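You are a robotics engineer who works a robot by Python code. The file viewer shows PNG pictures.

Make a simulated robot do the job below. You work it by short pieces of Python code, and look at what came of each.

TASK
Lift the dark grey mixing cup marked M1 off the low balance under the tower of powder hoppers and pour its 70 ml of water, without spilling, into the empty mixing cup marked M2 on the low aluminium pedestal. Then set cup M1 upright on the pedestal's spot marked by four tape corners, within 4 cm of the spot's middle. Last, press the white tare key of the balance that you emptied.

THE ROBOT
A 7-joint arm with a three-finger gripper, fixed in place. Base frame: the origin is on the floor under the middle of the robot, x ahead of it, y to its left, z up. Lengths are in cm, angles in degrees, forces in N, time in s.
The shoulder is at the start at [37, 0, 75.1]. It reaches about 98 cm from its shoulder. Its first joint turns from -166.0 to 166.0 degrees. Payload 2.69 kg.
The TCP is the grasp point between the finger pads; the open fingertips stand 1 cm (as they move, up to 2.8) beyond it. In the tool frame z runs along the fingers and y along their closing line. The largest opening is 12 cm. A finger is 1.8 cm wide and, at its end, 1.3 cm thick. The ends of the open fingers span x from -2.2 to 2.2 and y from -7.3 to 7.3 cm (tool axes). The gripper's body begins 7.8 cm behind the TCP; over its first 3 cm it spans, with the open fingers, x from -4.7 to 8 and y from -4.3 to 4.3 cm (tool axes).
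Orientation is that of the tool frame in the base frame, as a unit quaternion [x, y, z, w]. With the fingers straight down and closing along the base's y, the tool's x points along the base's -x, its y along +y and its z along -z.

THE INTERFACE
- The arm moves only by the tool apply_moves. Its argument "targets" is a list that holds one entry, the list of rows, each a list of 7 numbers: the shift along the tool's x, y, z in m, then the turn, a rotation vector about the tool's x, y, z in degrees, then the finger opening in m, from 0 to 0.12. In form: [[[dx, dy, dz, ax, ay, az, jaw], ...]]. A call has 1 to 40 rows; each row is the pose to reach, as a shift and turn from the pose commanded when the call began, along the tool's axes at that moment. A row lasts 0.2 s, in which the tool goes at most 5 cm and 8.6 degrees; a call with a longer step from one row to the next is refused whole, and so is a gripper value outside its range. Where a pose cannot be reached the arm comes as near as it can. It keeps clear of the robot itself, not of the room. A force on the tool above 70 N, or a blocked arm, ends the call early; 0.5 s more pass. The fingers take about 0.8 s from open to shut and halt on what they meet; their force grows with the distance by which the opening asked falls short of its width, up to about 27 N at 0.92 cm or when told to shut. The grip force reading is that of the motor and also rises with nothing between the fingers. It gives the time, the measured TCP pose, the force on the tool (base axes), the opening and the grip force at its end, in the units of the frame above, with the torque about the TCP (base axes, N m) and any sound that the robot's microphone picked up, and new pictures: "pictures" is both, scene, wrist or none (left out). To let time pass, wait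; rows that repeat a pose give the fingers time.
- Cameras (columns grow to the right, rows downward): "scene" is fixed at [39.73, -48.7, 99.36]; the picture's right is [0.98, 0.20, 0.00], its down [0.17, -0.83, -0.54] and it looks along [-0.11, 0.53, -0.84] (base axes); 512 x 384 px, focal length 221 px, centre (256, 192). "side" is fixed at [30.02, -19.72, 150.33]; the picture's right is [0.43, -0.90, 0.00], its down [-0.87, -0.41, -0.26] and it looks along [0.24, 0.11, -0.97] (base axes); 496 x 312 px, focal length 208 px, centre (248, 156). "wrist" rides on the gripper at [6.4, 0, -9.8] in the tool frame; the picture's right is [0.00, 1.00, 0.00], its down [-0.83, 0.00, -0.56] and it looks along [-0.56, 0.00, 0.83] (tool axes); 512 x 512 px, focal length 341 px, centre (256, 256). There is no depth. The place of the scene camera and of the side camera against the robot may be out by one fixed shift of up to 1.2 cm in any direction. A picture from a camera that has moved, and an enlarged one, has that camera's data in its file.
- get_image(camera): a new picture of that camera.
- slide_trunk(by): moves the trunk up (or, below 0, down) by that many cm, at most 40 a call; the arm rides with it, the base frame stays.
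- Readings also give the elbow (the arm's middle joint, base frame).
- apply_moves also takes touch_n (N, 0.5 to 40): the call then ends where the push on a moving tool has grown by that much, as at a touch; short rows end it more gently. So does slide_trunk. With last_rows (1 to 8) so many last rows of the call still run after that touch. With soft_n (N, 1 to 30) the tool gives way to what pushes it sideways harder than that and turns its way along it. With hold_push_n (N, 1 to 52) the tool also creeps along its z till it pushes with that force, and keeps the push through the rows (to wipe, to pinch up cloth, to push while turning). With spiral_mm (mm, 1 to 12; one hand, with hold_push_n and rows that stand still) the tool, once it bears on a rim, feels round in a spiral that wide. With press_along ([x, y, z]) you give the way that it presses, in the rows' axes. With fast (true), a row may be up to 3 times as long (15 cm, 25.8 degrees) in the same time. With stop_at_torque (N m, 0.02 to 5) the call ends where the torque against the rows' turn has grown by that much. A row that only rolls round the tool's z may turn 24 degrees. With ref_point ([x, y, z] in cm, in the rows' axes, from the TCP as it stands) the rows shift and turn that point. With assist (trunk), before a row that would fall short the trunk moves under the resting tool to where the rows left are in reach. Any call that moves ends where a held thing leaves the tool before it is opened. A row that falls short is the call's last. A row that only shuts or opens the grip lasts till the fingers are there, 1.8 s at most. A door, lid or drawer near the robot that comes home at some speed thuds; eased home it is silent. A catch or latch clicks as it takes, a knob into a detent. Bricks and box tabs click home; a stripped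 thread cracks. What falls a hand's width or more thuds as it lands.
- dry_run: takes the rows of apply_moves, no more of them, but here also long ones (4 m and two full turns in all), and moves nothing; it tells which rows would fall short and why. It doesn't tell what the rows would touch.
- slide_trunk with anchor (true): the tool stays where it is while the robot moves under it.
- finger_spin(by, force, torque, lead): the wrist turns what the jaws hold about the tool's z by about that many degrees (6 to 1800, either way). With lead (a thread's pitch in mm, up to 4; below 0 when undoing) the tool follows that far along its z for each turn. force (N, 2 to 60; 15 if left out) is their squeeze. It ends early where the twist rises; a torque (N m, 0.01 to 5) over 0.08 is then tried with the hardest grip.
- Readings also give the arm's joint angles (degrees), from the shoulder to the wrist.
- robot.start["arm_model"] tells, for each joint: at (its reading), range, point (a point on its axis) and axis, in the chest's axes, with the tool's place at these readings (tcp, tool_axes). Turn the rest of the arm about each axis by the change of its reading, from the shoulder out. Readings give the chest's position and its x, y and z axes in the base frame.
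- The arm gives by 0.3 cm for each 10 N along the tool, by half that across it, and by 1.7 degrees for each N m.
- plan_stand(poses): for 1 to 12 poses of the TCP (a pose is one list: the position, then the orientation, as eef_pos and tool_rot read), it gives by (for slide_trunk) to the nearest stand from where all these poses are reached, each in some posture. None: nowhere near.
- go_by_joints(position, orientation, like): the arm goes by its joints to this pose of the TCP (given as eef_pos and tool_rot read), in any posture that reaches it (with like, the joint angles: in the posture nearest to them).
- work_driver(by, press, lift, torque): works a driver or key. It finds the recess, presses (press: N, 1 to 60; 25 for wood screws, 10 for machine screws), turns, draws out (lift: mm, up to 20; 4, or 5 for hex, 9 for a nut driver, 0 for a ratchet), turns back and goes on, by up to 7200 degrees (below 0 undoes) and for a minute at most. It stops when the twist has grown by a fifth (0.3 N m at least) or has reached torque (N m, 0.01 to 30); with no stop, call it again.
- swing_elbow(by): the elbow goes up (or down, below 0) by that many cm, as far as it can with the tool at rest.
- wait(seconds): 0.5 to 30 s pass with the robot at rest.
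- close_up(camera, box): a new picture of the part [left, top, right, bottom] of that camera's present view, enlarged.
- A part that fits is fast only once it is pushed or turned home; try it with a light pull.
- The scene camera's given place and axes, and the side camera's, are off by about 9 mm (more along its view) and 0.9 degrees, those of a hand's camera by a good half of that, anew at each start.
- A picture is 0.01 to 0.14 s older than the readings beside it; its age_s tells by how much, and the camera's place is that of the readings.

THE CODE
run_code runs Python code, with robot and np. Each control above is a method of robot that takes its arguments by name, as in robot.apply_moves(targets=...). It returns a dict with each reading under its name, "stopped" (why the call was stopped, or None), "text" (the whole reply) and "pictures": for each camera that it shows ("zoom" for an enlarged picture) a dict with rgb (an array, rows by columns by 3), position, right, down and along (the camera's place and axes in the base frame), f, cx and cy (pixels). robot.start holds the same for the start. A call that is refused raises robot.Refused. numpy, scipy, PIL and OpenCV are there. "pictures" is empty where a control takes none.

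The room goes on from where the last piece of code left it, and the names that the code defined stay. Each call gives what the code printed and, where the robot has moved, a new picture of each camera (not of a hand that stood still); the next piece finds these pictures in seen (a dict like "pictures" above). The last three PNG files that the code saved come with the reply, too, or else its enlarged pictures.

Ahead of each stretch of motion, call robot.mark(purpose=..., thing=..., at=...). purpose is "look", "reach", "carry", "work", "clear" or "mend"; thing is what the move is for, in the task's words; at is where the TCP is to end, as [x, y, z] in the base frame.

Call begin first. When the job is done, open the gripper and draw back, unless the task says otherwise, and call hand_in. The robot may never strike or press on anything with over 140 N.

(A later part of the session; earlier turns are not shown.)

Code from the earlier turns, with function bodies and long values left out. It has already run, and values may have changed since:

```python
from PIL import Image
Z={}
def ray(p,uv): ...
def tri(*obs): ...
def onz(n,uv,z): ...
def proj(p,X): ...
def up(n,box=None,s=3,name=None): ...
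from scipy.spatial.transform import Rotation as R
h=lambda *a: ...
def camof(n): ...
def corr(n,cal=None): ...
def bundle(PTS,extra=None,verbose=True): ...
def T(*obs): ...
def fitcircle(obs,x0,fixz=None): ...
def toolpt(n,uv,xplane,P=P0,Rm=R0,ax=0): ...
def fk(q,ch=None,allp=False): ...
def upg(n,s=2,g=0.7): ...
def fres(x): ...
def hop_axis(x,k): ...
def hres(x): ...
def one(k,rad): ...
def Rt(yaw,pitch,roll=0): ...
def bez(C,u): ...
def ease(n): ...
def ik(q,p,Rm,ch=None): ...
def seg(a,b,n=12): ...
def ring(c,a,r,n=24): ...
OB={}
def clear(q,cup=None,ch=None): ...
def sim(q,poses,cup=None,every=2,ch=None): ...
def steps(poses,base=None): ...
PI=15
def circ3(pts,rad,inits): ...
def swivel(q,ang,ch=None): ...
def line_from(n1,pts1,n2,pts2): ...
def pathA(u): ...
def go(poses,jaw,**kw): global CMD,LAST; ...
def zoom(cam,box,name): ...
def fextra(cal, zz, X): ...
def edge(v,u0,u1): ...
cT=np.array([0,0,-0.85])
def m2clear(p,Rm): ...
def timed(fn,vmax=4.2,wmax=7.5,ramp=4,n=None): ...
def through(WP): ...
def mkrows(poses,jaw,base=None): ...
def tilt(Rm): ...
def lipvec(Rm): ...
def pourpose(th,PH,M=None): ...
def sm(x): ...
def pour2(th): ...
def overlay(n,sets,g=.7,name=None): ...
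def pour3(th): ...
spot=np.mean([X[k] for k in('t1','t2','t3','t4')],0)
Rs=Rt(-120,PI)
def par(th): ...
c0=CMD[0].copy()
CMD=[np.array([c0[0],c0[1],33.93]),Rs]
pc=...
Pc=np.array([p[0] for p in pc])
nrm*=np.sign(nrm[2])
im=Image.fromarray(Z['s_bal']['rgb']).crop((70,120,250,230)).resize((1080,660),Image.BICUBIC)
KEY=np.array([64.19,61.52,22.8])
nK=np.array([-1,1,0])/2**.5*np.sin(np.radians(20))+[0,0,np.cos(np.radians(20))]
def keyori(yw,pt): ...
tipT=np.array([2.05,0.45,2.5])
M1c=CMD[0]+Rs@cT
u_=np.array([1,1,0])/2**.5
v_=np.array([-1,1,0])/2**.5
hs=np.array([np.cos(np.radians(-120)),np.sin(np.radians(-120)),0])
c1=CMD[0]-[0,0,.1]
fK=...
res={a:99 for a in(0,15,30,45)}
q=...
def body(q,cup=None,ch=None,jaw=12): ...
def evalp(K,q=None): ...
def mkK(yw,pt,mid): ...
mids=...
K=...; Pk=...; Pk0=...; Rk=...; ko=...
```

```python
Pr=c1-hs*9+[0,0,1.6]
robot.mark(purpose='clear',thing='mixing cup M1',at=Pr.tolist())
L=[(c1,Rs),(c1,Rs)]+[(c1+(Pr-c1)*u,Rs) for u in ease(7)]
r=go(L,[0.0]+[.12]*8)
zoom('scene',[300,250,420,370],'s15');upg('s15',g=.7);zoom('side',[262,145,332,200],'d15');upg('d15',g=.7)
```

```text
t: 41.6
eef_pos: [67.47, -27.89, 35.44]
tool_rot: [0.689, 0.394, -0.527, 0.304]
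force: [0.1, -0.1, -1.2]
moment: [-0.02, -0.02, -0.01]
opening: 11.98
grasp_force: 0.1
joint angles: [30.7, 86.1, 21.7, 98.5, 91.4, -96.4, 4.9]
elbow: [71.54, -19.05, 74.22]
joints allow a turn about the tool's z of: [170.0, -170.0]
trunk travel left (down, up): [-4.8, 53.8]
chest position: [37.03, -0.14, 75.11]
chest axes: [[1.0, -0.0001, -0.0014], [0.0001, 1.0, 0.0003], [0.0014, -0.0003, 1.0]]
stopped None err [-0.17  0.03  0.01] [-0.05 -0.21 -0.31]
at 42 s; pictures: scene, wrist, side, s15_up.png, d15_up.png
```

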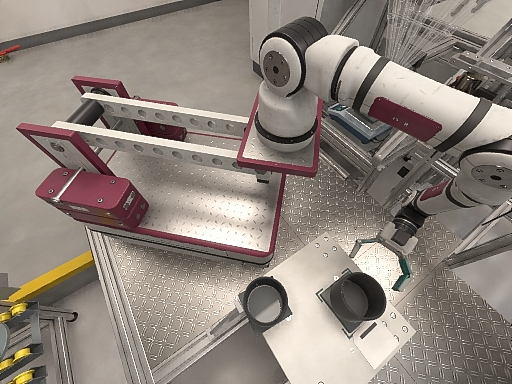

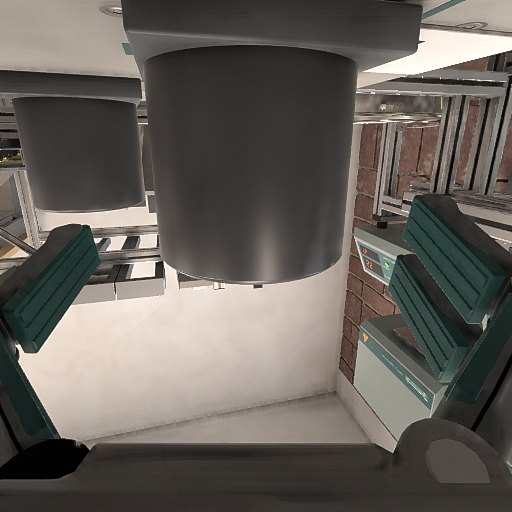

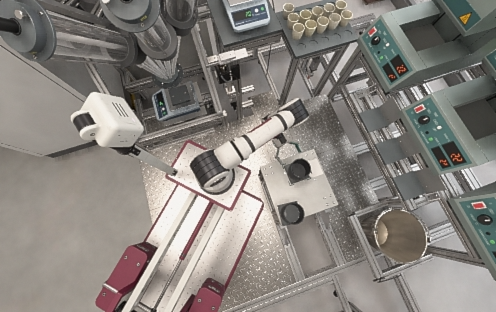

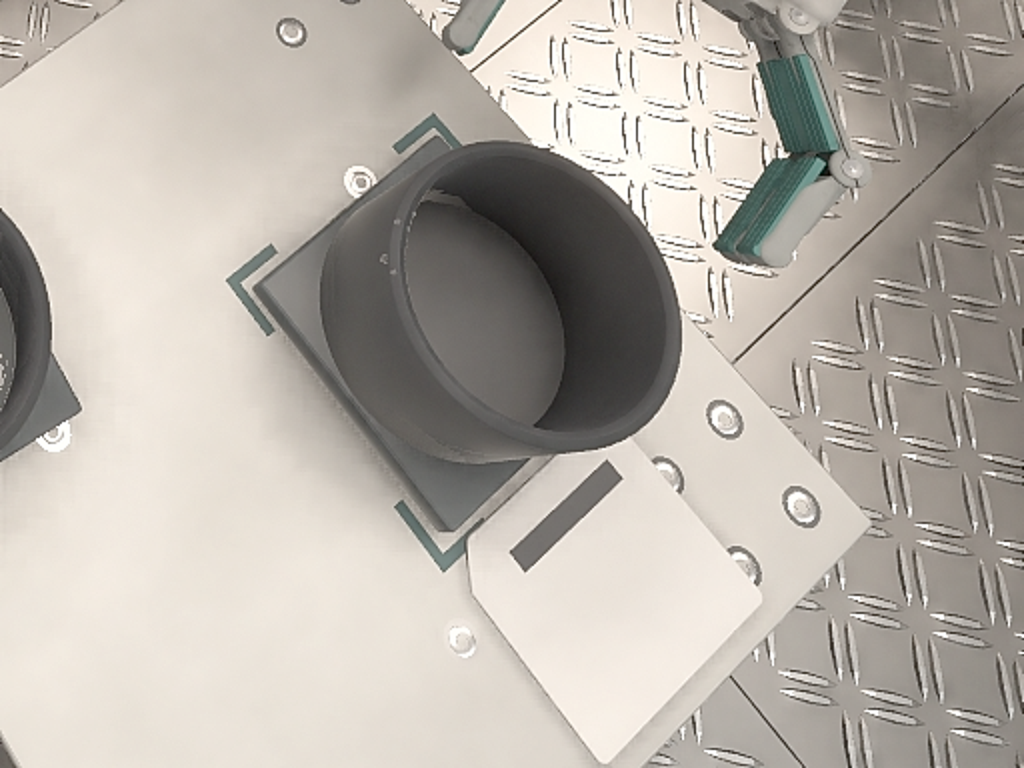

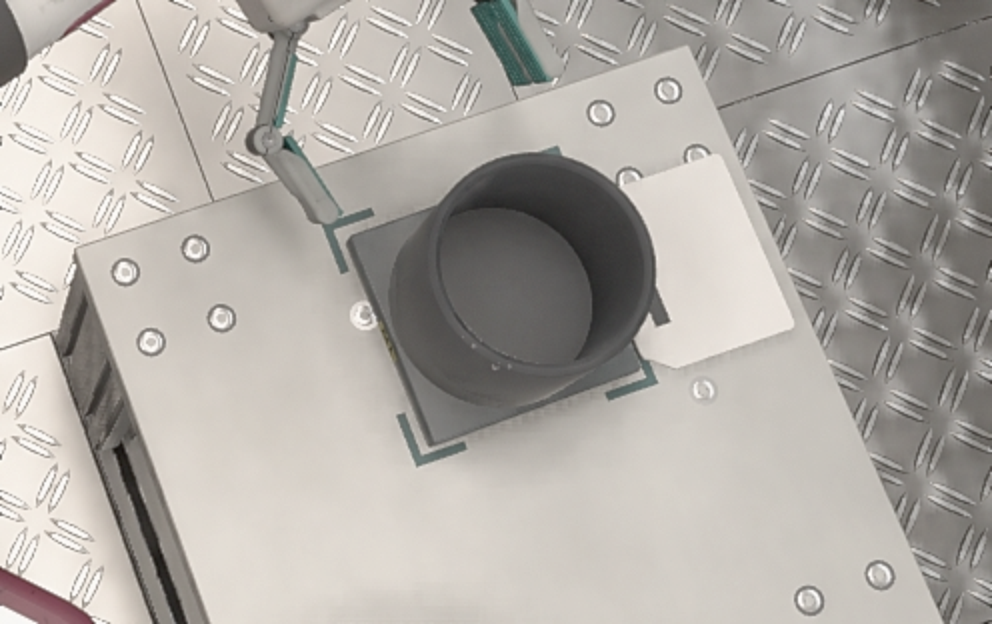

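```python
ko=keyori(32,42);Rk=Rt(*ko);Pk=KEY-Rk@tipT;Pk0=Pk+nK*2.8
fK=through([[*CMD[0],-120,PI,0],[74,-20.5,36.2,-85,22,0],[78.5,-7,36.5,-8,33,0],[73.5,13,36,46,28,0],[68,32,33.5,62,18,-4],[64.3,48,31,57,22,-13],[*Pk0,*ko]])
K=timed(fK,vmax=4.5,wmax=8.2,ramp=4);print(len(K),steps(K),evalp(K));q=sim(LAST['joint angles'],K,None,3)
q=LAST['joint angles'];res={a:99 for a in(0,15,30,45)}
for i,(p,Rm) in enumerate(K):
    q=ik(q,p,Rm)
    if p[1]>15:
        for a in res: res[a]=min(res[a],clear(swivel(q,a))['hop'])
print(res)
jaw=np.interp(np.arange(len(K)),[0,4,12],[.12,.12,0.0])
print('finger-cup',[round(min(np.hypot(*((p+Rm@[x,sy*(j*50+.6),1+1.8*(1-(j/.12)**2)])[:2]-M1c[:2])) for x in(-2.2,2.2) for sy in(-1,1))-5.55,1) for (p,Rm),j in zip(K[:12],jaw)])
print(robot.dry_run(targets=[mkrows(K+[(Pk-nK,Rk)],np.r_[jaw,0])])['text'])
```

```text
38 (np.float64(4.44917485191705), np.float64(8.09483228408044)) (101, 138, {'hop': 3.9, 'noz': 11.0, 'brk': 8.3, 'tab': 5.2, 'post': 6.9, 'chest': 5.0, 'brace': 4.9, 'unit': 8.8, 'M1': 4.5, 'bal': 2.2}, array([-57.,  89.,  32.,  78.,  48., -57., -69.]), array([57., 34., 72.]))
2 [ 69.6 -26.   35.7] [ 28.  85.  22. 102.  87. -95.   5.] el [ 73. -17.  75.] {'hop': 34.1, 'noz': 45.7, 'brk': 23.6, 'tab': 13.5, 'post': 28.5, 'chest': 16.0, 'brace': 23.2, 'unit': 16.9, 'M1': 2.3, 'bal': 44.6}
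5 [ 73.6 -21.2  36.2] [ 21.  82.  21. 113.  72. -93.   7.] el [ 74. -13.  77.] {'hop': 31.9, 'noz': 40.0, 'brk': 21.0, 'tab': 10.4, 'post': 26.3, 'chest': 17.0, 'brace': 19.9, 'unit': 15.5, 'M1': 8.7, 'bal': 40.3}
8 [ 75.8 -17.   36.3] [ 16.  80.  17. 125.  54. -92.   9.] el [ 75. -10.  78.] {'hop': 30.1, 'noz': 39.3, 'brk': 21.7, 'tab': 9.1, 'post': 28.0, 'chest': 13.9, 'brace': 21.7, 'unit': 19.4, 'M1': 13.5, 'bal': 40.6}
11 [ 77.4 -13.3  36.4] [ 13.  78.  10. 133.  31. -92.   8.] el [75. -8. 79.] {'hop': 28.7, 'noz': 42.4, 'brk': 22.4, 'tab': 8.7, 'post': 30.8, 'chest': 8.9, 'brace': 25.6, 'unit': 21.5, 'M1': 17.7, 'bal': 44.4}
14 [78.4 -9.  36.5] [  9.  77.   0. 137.   7. -91.   4.] el [76. -6. 80.] {'hop': 27.3, 'noz': 46.4, 'brk': 22.0, 'tab': 8.8, 'post': 32.2, 'chest': 6.1, 'brace': 26.4, 'unit': 22.2, 'M1': 19.3, 'bal': 47.3}
17 [78.  -2.9 36.5] [  3.  79.  -8. 138. -14. -94.  -1.] el [76. -3. 79.] {'hop': 25.4, 'noz': 46.4, 'brk': 19.3, 'tab': 9.5, 'post': 26.7, 'chest': 5.1, 'brace': 22.1, 'unit': 18.8, 'M1': 20.8, 'bal': 44.1}
20 [75.9  5.  36.3] [ -5.  81. -13. 137. -31. -98.  -7.] el [76.  2. 77.] {'hop': 22.2, 'noz': 39.9, 'brk': 15.8, 'tab': 9.8, 'post': 20.2, 'chest': 5.4, 'brace': 14.6, 'unit': 14.3, 'M1': 20.6, 'bal': 36.3}
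23 [72.7 15.8 35.8] [-15.  83. -11. 134. -38. -99. -14.] el [75.  9. 76.] {'hop': 16.9, 'noz': 29.7, 'brk': 12.2, 'tab': 5.9, 'post': 12.9, 'chest': 6.8, 'brace': 6.6, 'unit': 10.0, 'M1': 24.6, 'bal': 26.0}
26 [69.1 27.9 34.1] [ -25.   88.   -2.  126.  -36. -100.  -21.] el [73. 16. 73.] {'hop': 12.4, 'noz': 20.1, 'brk': 9.1, 'tab': 6.1, 'post': 11.1, 'chest': 8.8, 'brace': 6.4, 'unit': 9.4, 'M1': 32.4, 'bal': 15.7}
29 [65.8 40.7 32.2] [-35.  89.  11. 118. -19. -92. -29.] el [69. 23. 72.] {'hop': 7.6, 'noz': 14.1, 'brk': 8.5, 'tab': 10.6, 'post': 10.0, 'chest': 7.0, 'brace': 13.2, 'unit': 10.0, 'M1': 45.6, 'bal': 8.5}
32 [63.6 53.3 30.1] [-47.  88.  23. 103.   7. -76. -41.] el [63. 30. 73.] {'hop': 4.1, 'noz': 12.3, 'brk': 13.2, 'tab': 18.0, 'post': 6.9, 'chest': 10.9, 'brace': 22.7, 'unit': 16.0, 'M1': 52.3, 'bal': 2.6}
35 [62.8 61.2 28.8] [-56.  89.  31.  83.  42. -59. -63.] el [57. 34. 73.] {'hop': 4.9, 'noz': 11.0, 'brk': 18.7, 'tab': 24.2, 'post': 9.0, 'chest': 14.0, 'brace': 31.2, 'unit': 21.6, 'M1': 54.1, 'bal': 3.6}
37 [62.8 62.4 28.6] [-57.  89.  32.  78.  48. -57. -69.] el [57. 34. 72.] {'hop': 5.6, 'noz': 11.0, 'brk': 19.4, 'tab': 25.1, 'post': 9.6, 'chest': 13.7, 'brace': 32.4, 'unit': 22.3, 'M1': 54.2, 'bal': 4.2}
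{0: 3.8, 15: 3.4, 30: 3.6, 45: 5.4}
finger-cup [np.float64(3.9), np.float64(4.0), np.float64(4.4), np.float64(5.0), np.float64(5.9), np.float64(6.7), np.float64(8.0), np.float64(9.6), np.float64(11.5), np.float64(13.7), np.float64(16.1), np.float64(18.5)]
every row is in reach
at 42 s; pictures: scene, wrist, side
```

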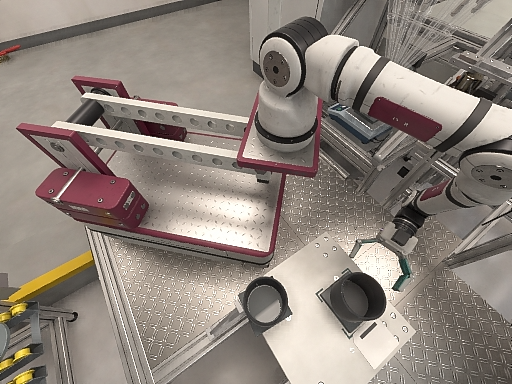

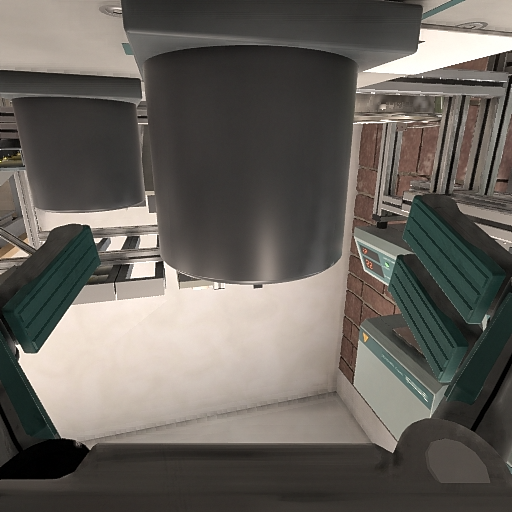

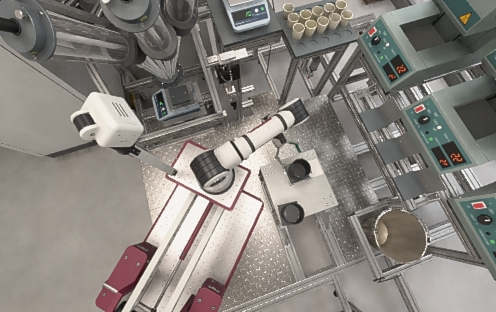

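```python
fK=through([[*CMD[0],-120,PI,0],[74,-20.5,36.2,-85,22,0],[78.5,-7,36.5,-8,33,0],[73.5,13,36,46,28,0],[68,32,33.5,62,18,-4],[63.7,48,31.4,58,21,-13],[*Pk0,*ko]])
K=timed(fK,vmax=4.5,wmax=8.2,ramp=4);print(len(K),steps(K),evalp(K))
jaw=np.interp(np.arange(len(K)),[0,4,12],[.12,.12,0.0])
t=robot.dry_run(targets=[mkrows(K,jaw)])['text'];print(t);assert t.startswith('every row')
robot.mark(purpose='reach',thing='white tare key of the balance',at=Pk.tolist())
r=go(K,jaw)
zoom('wrist',[130,40,380,290],'w16');upg('w16',g=.7);zoom('side',[135,75,195,135],'d16');upg('d16',g=.7);zoom('scene',[315,75,379,123],'s16');upg('s16',g=.7)
```

```text
38 (np.float64(4.4728009976188385), np.float64(8.138303133756878)) (100, 138, {'hop': 3.9, 'noz': 11.0, 'brk': 8.3, 'tab': 5.2, 'post': 7.1, 'chest': 5.0, 'brace': 4.9, 'unit': 8.8, 'M1': 4.5, 'bal': 2.5}, array([-57.,  89.,  32.,  78.,  48., -58., -69.]), array([57., 34., 72.]))
every row is in reach
t: 50.4
eef_pos: [63.06, 62.36, 28.78]
tool_rot: [-0.452, 0.794, 0.017, 0.407]
force: [1.1, 0.9, -0.2]
moment: [0.0, 0.05, -0.01]
opening: 0.01
grasp_force: 19.5
joint angles: [-57.0, 88.4, 31.4, 79.0, 48.0, -57.4, -68.3]
elbow: [56.61, 34.16, 72.97]
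joints allow a turn about the tool's z of: [270.0, -130.0]
trunk travel left (down, up): [-4.8, 53.8]
chest position: [37.02, 0.1, 75.09]
chest axes: [[1.0, 0.0, -0.0012], [0.0, 1.0, -0.0014], [0.0012, 0.0014, 1.0]]
stopped None err [ 0.26 -0.03  0.17] [ 0.03 -0.05  0.04]
at 50 s; pictures: scene, wrist, side, w16_up.png, d16_up.png, s16_up.png
```

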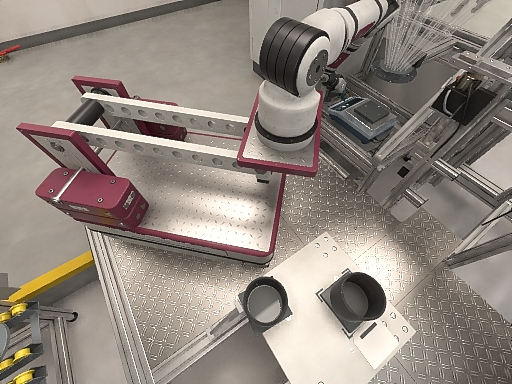

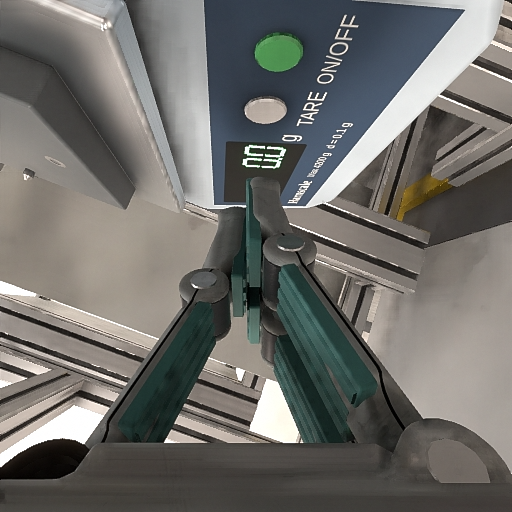

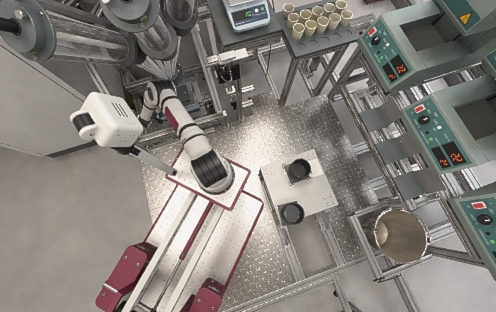

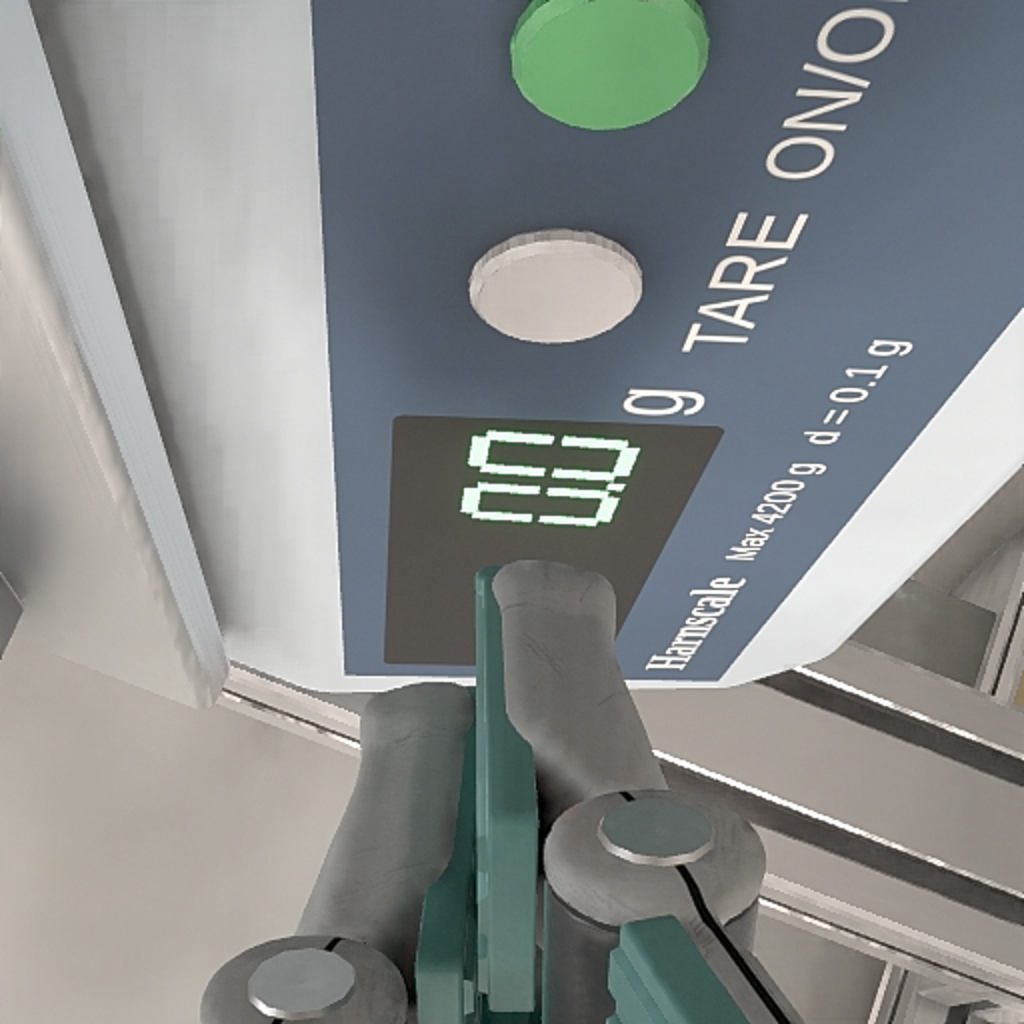

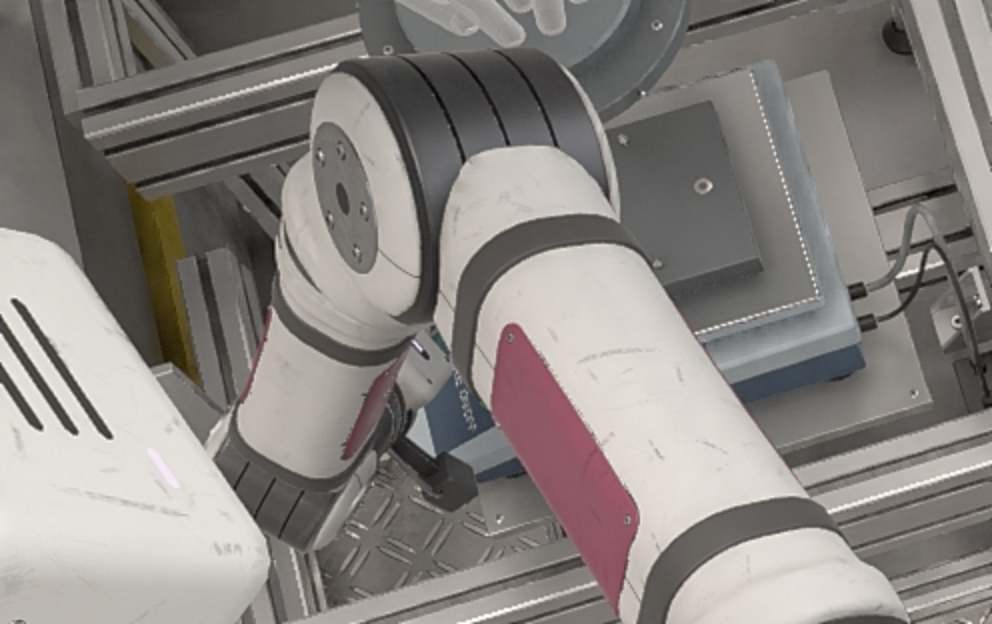

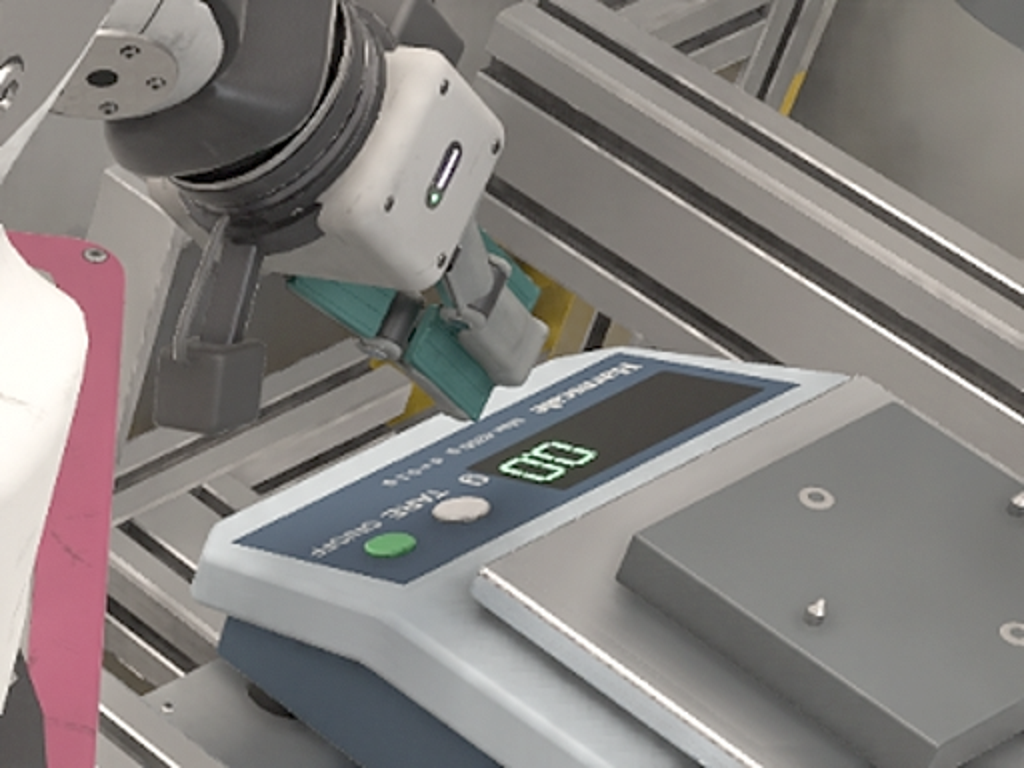

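```python
Pm=np.array(LAST['eef_pos']);Rm_=R.from_quat(LAST['tool_rot']).as_matrix()
tp=T(('w16',(480,567)),('s16',(477,421)));ky=T(('w16',(556,294)),('s16',(461,508)));gr=T(('w16',(609,62)),('s16',(390,544)))
print(tp,ky,gr,T(('w16',(556,294)),('s16',(461,508)),('d10',(403,400))))
print('tool',Rm_.T@(tp[0]-Pm),Rm_.T@(ky[0]-Pm))
tipW=tp[0]+Rm_@np.array([-.05,0.45,-.05]);dv=ky[0]-tipW
vv=np.cross(nK,u_);print('to key: along row',dv@u_,'down-slope',dv@vv,'normal',dv@nK)
```

```text
(array([63.68, 61.57, 25.96]), [0.02, 0.02]) (array([64.19, 61.6 , 22.73]), [0.0, 0.0]) (array([61.89, 59.3 , 22.72]), [0.04, 0.04]) (array([64.19, 61.59, 22.73]), [0.01, 0.0, 0.01])
tool [2.26 0.04 1.96] [4.24 0.79 4.46]
to key: along row 0.4285549381519801 down-slope 0.33818182161722393 normal -3.221796907725934
at 50 s; pictures: none, as the robot has not moved
```

```python
c2=CMD[0].copy();Pc_=c2+dv
robot.mark(purpose='work',thing='press the white tare key of the balance',at=(Pc_-0.2*nK).tolist())
lat=dv-nK*(dv@nK);H=-dv@nK
hs_=[2.9,2.45,1.95,1.45,1.0,0.65,0.4,0.22,0.1,0,-.1,-.2,-.3,-.4,-.5,-.6,-.7]
Pp_=[(c2+lat*sm((H-x)/2.2)-nK*(H-x),Rk) for x in hs_]
r=go(Pp_,0.0,touch_n=6.0)
print('depth',(np.array(r['eef_pos'])-(Pm+dv))@nK,'force n',np.array(r['force'])@nK)
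zoom('wrist',[180,80,360,260],'w17');upg('w17',g=.7);zoom('scene',[315,75,379,123],'s17');upg('s17',g=.7)
```

```text
t: 53.6
eef_pos: [63.74, 62.05, 25.61]
tool_rot: [-0.452, 0.794, 0.018, 0.406]
force: [-0.6, 0.7, 1.9]
moment: [-0.02, 0.05, -0.02]
opening: 0.01
grasp_force: 20.1
joint angles: [-57.6, 92.2, 30.0, 74.7, 46.4, -55.6, -67.6]
elbow: [56.21, 33.95, 70.39]
joints allow a turn about the tool's z of: [270.0, -130.0]
trunk travel left (down, up): [-4.9, 53.7]
chest position: [37.02, 0.09, 75.09]
chest axes: [[1.0, 0.0, -0.0012], [0.0, 1.0, -0.0013], [0.0012, 0.0013, 1.0]]
heard: click, click
stopped in row 14: the force on the tool changed by as much as was asked; the commanded pose now lies on the row's line, as far along as the tool got
stopped stopped in row 14: the force on the tool changed by as much as was asked; the commanded pose now lies on the row's line, as far along as the tool got err [-0.09  0.08  0.8 ] [0.07 0.09 0.09]
depth 0.0035449848131067045 force n 2.0998141709355935
at 54 s; pictures: scene, wrist, side, w17_up.png, s17_up.png
```

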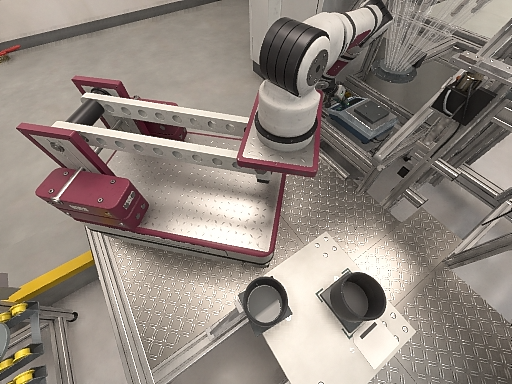

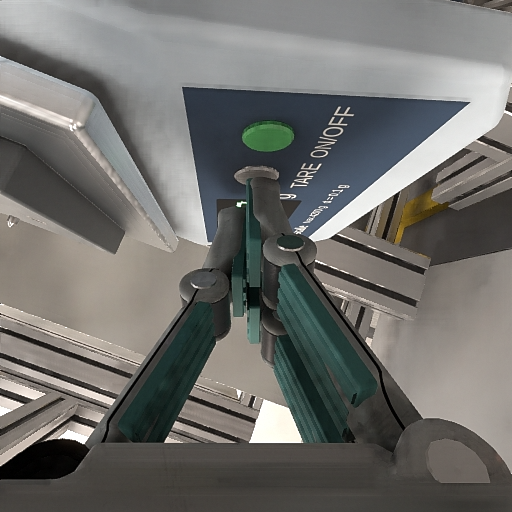

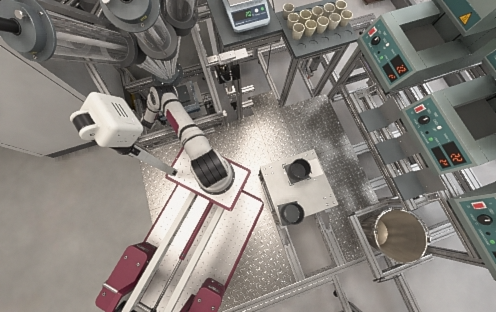

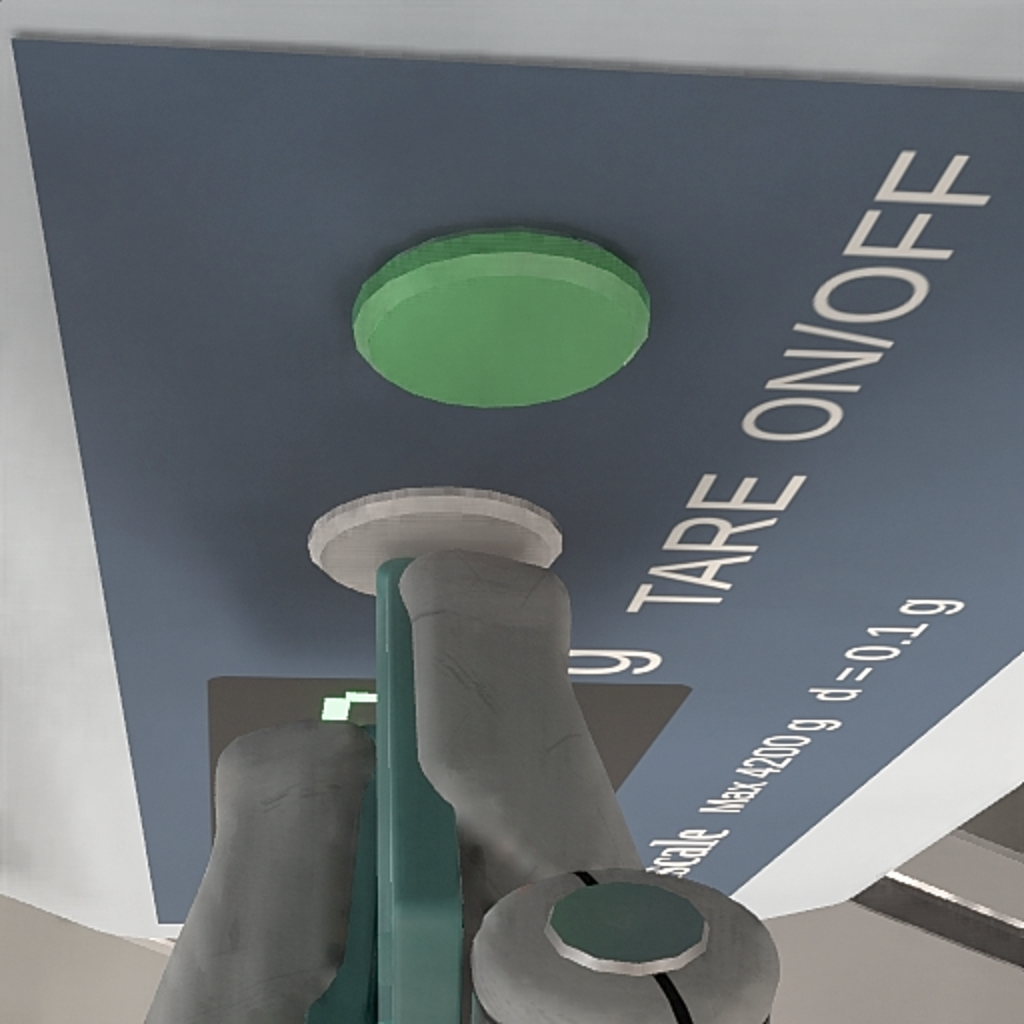

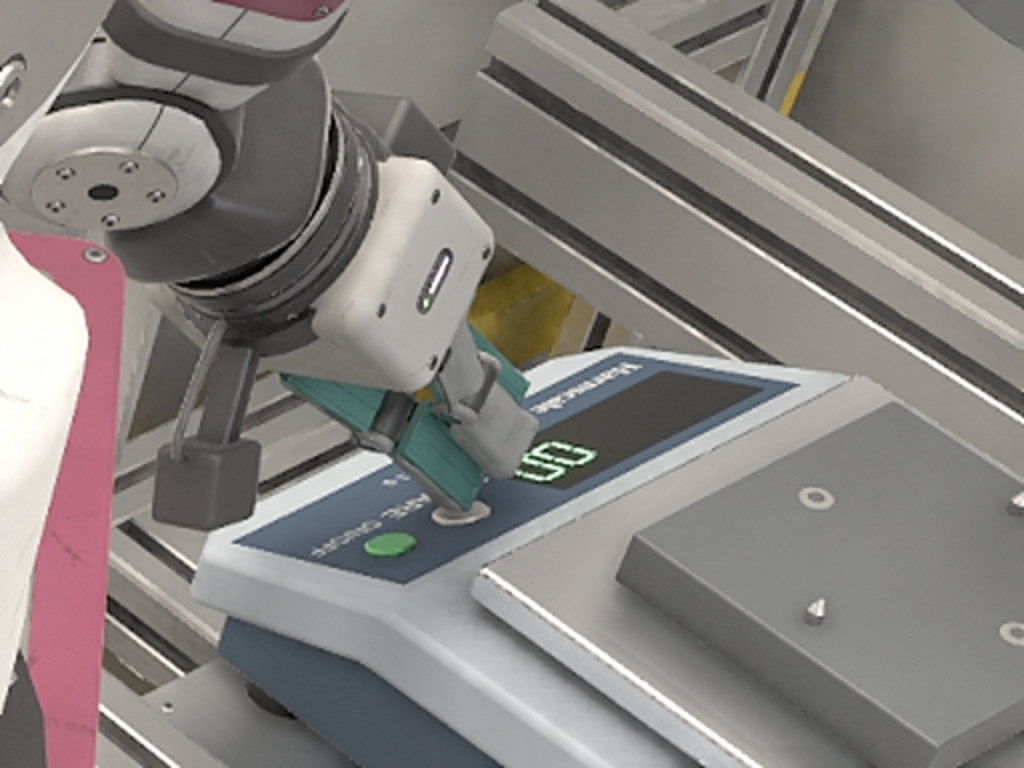

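```python
c3=CMD[0].copy();CMD=[c3,Rk];Pe=np.array([57.5,51,33.0])
fE=through([[*c3,*ko],[*(c3+nK*3),*ko],[60,57.5,31.5,40,33,-18],[*Pe,48,24,-8]])
E=timed(fE,vmax=2.5,wmax=5,ramp=3);jaw=np.interp(np.arange(len(E)),[0,4,len(E)-2],[0,0,.12])
ev=evalp(E);print(len(E),steps(E),ev)
fc=min(np.linalg.norm(OB['bal']-(p+Rm@[x,sy*(j*50+1.5),z]),axis=1).min() for (p,Rm),j in zip(E[3:],jaw[3:]) for x in(-2.2,2.2) for sy in(-1,1) for z in(-4,2));print(fc)
t=robot.dry_run(targets=[mkrows(E,jaw)])['text'];print(t)
assert t.startswith('every row') and ev[2]['hop']>2.5 and ev[2]['chest']>2.5 and fc>2
robot.mark(purpose='clear',thing='white tare key of the balance',at=Pe.tolist())
r=go(E,jaw)
zoom('scene',[315,70,405,145],'s18');upg('s18',g=.7);zoom('scene',[228,235,420,379],'s18b');upg('s18b',g=.7);zoom('side',[240,140,370,280],'d18');upg('d18',g=.7)
```

```text
11 (np.float64(2.1777626744526333), np.float64(3.953315793556317)) (89, 111, {'hop': 3.3, 'noz': 11.3, 'brk': 16.3, 'tab': 21.3, 'post': 9.7, 'chest': 8.7, 'brace': 27.5, 'unit': 19.3, 'M1': 53.5, 'bal': 5.1}, array([-52.,  88.,  26., 111.,  15., -89., -31.]), array([60., 32., 73.]))
4.464748167161427
every row is in reach
t: 56.1
eef_pos: [57.44, 51.02, 33.01]
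tool_rot: [-0.396, 0.741, 0.186, 0.51]
force: [0.3, 1.0, -0.1]
moment: [0.01, -0.03, -0.01]
opening: 12.02
grasp_force: 0.2
joint angles: [-52.7, 87.3, 25.9, 111.6, 15.2, -88.9, -30.3]
elbow: [59.4, 32.37, 73.85]
joints allow a turn about the tool's z of: [250.0, -130.0]
trunk travel left (down, up): [-4.9, 53.7]
chest position: [37.12, 0.11, 75.03]
chest axes: [[1.0, 0.0, -0.0012], [0.0, 1.0, -0.0012], [0.0012, 0.0012, 1.0]]
stopped None err [-0.06  0.02  0.01] [-0.25  0.12  0.19]
at 56 s; pictures: scene, wrist, side, s18_up.png, s18b_up.png, d18_up.png
```

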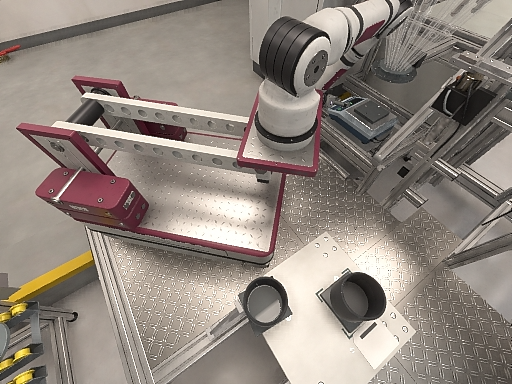

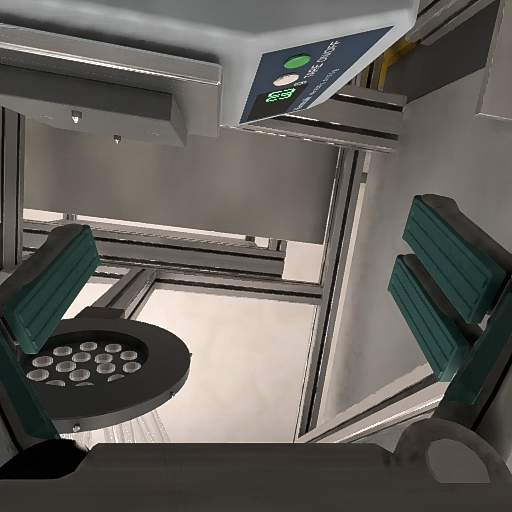

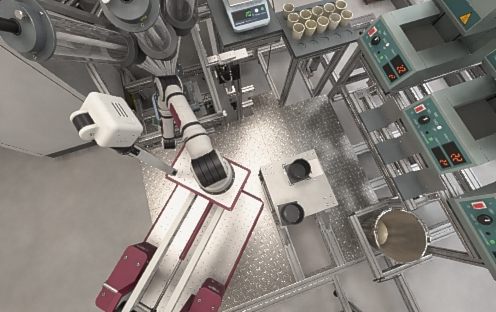

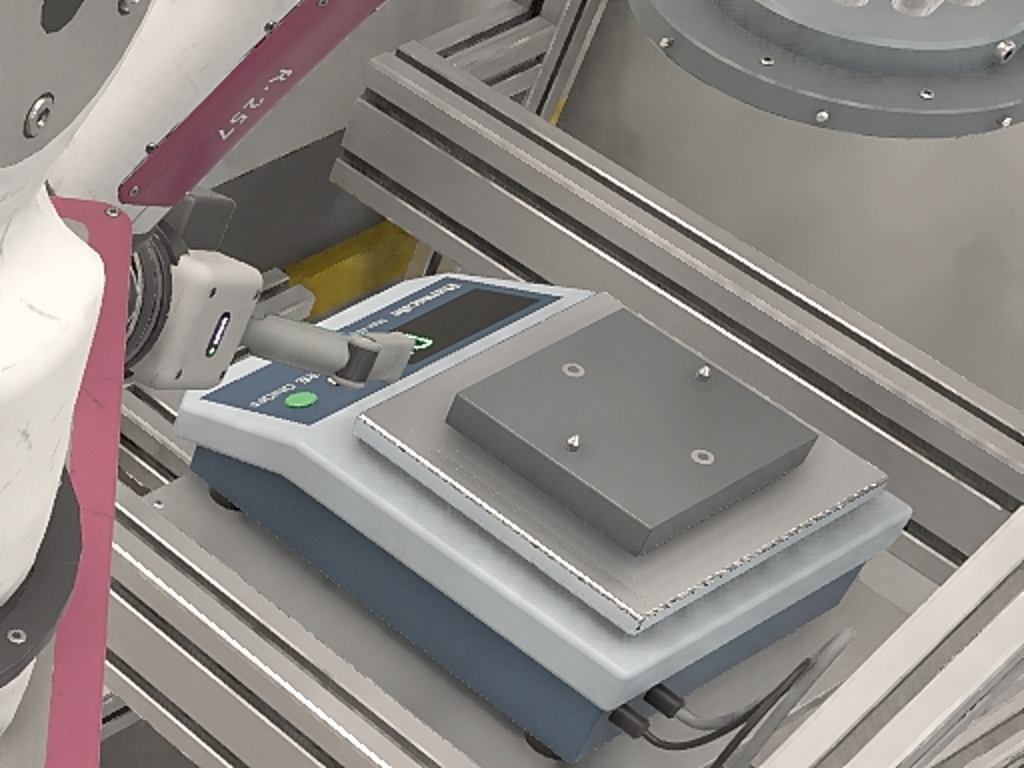

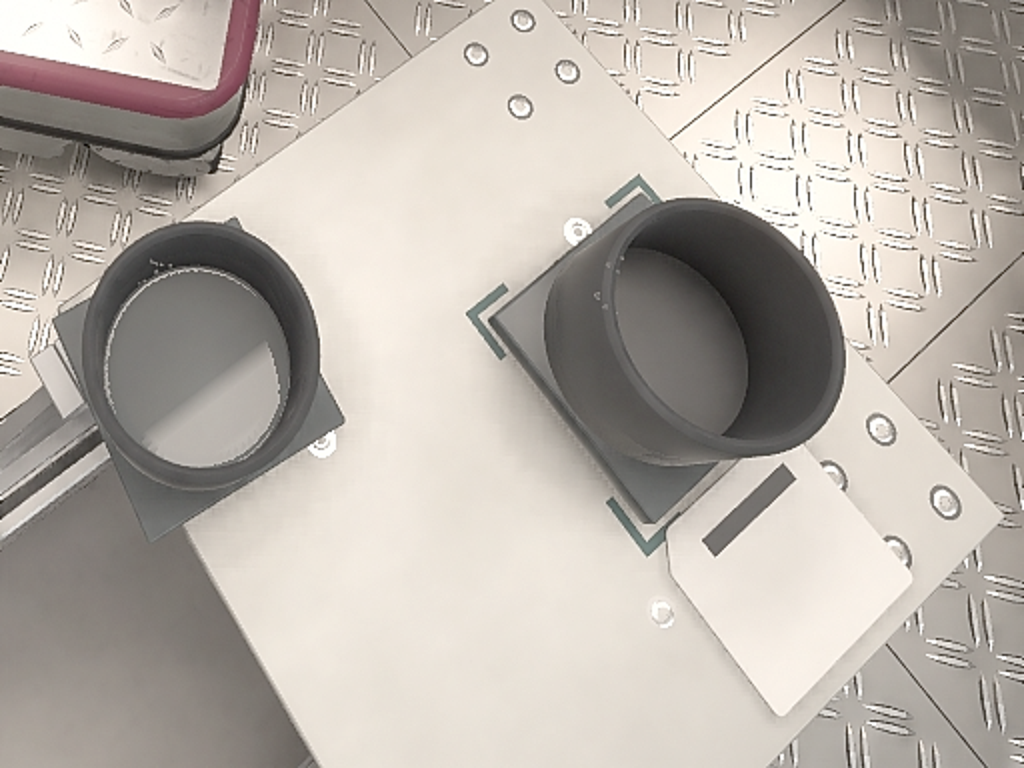

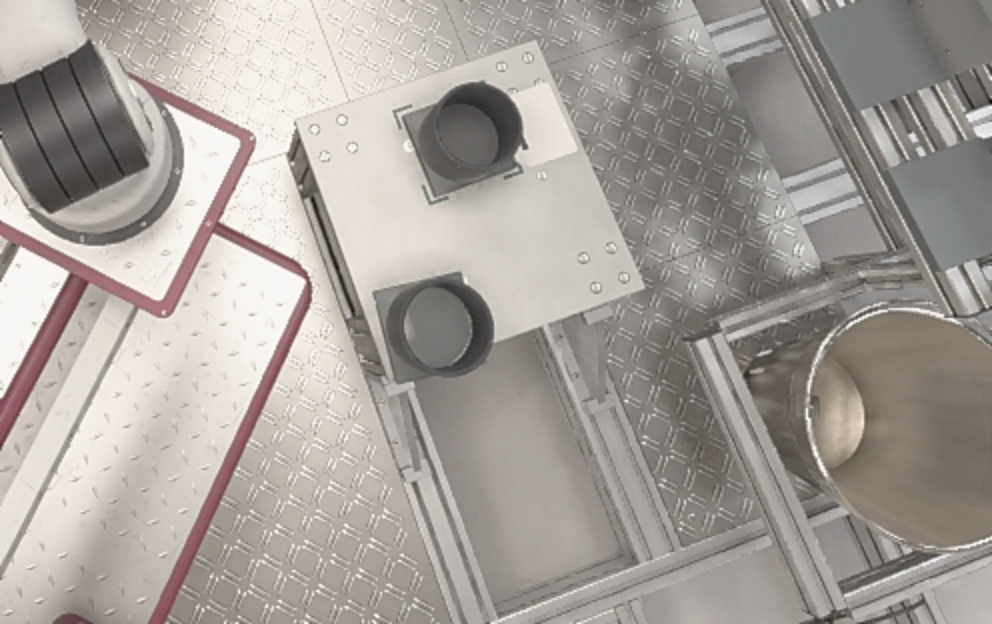

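```python
a=onz(corr('s18b'),h(648,195),28.0);b=onz(corr('s18b'),h(655,520),28.0);print((a+b)/2,spot,np.hypot(*((a+b)/2-spot)[:2]))
zoom('wrist',[230,10,400,140],'w19');upg('w19',g=.8)
```

```text
[ 63.7  -35.19  28.  ] [ 63.81 -35.16  26.24] 0.1089067859692449
at 56 s; pictures: w19_up.png
```

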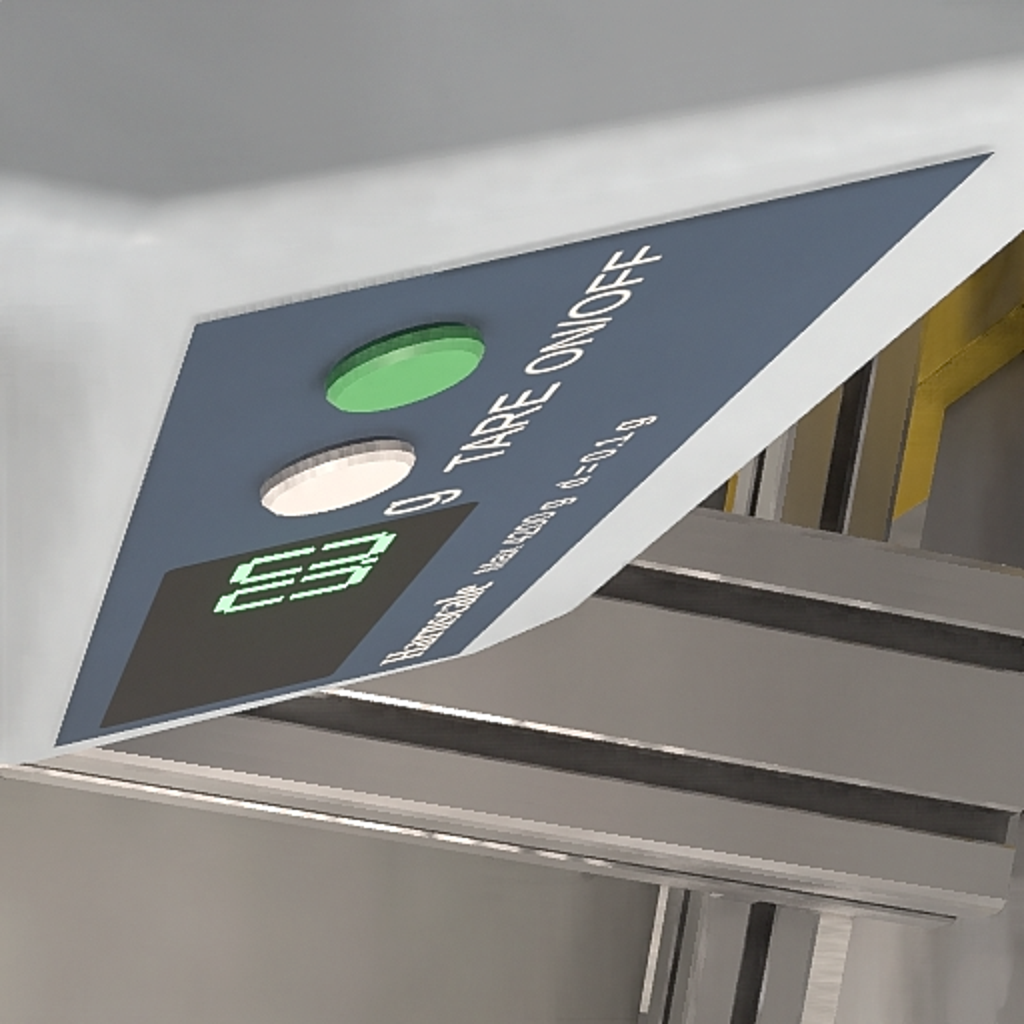

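Request:
hand_in()

```text
Handed in.
```

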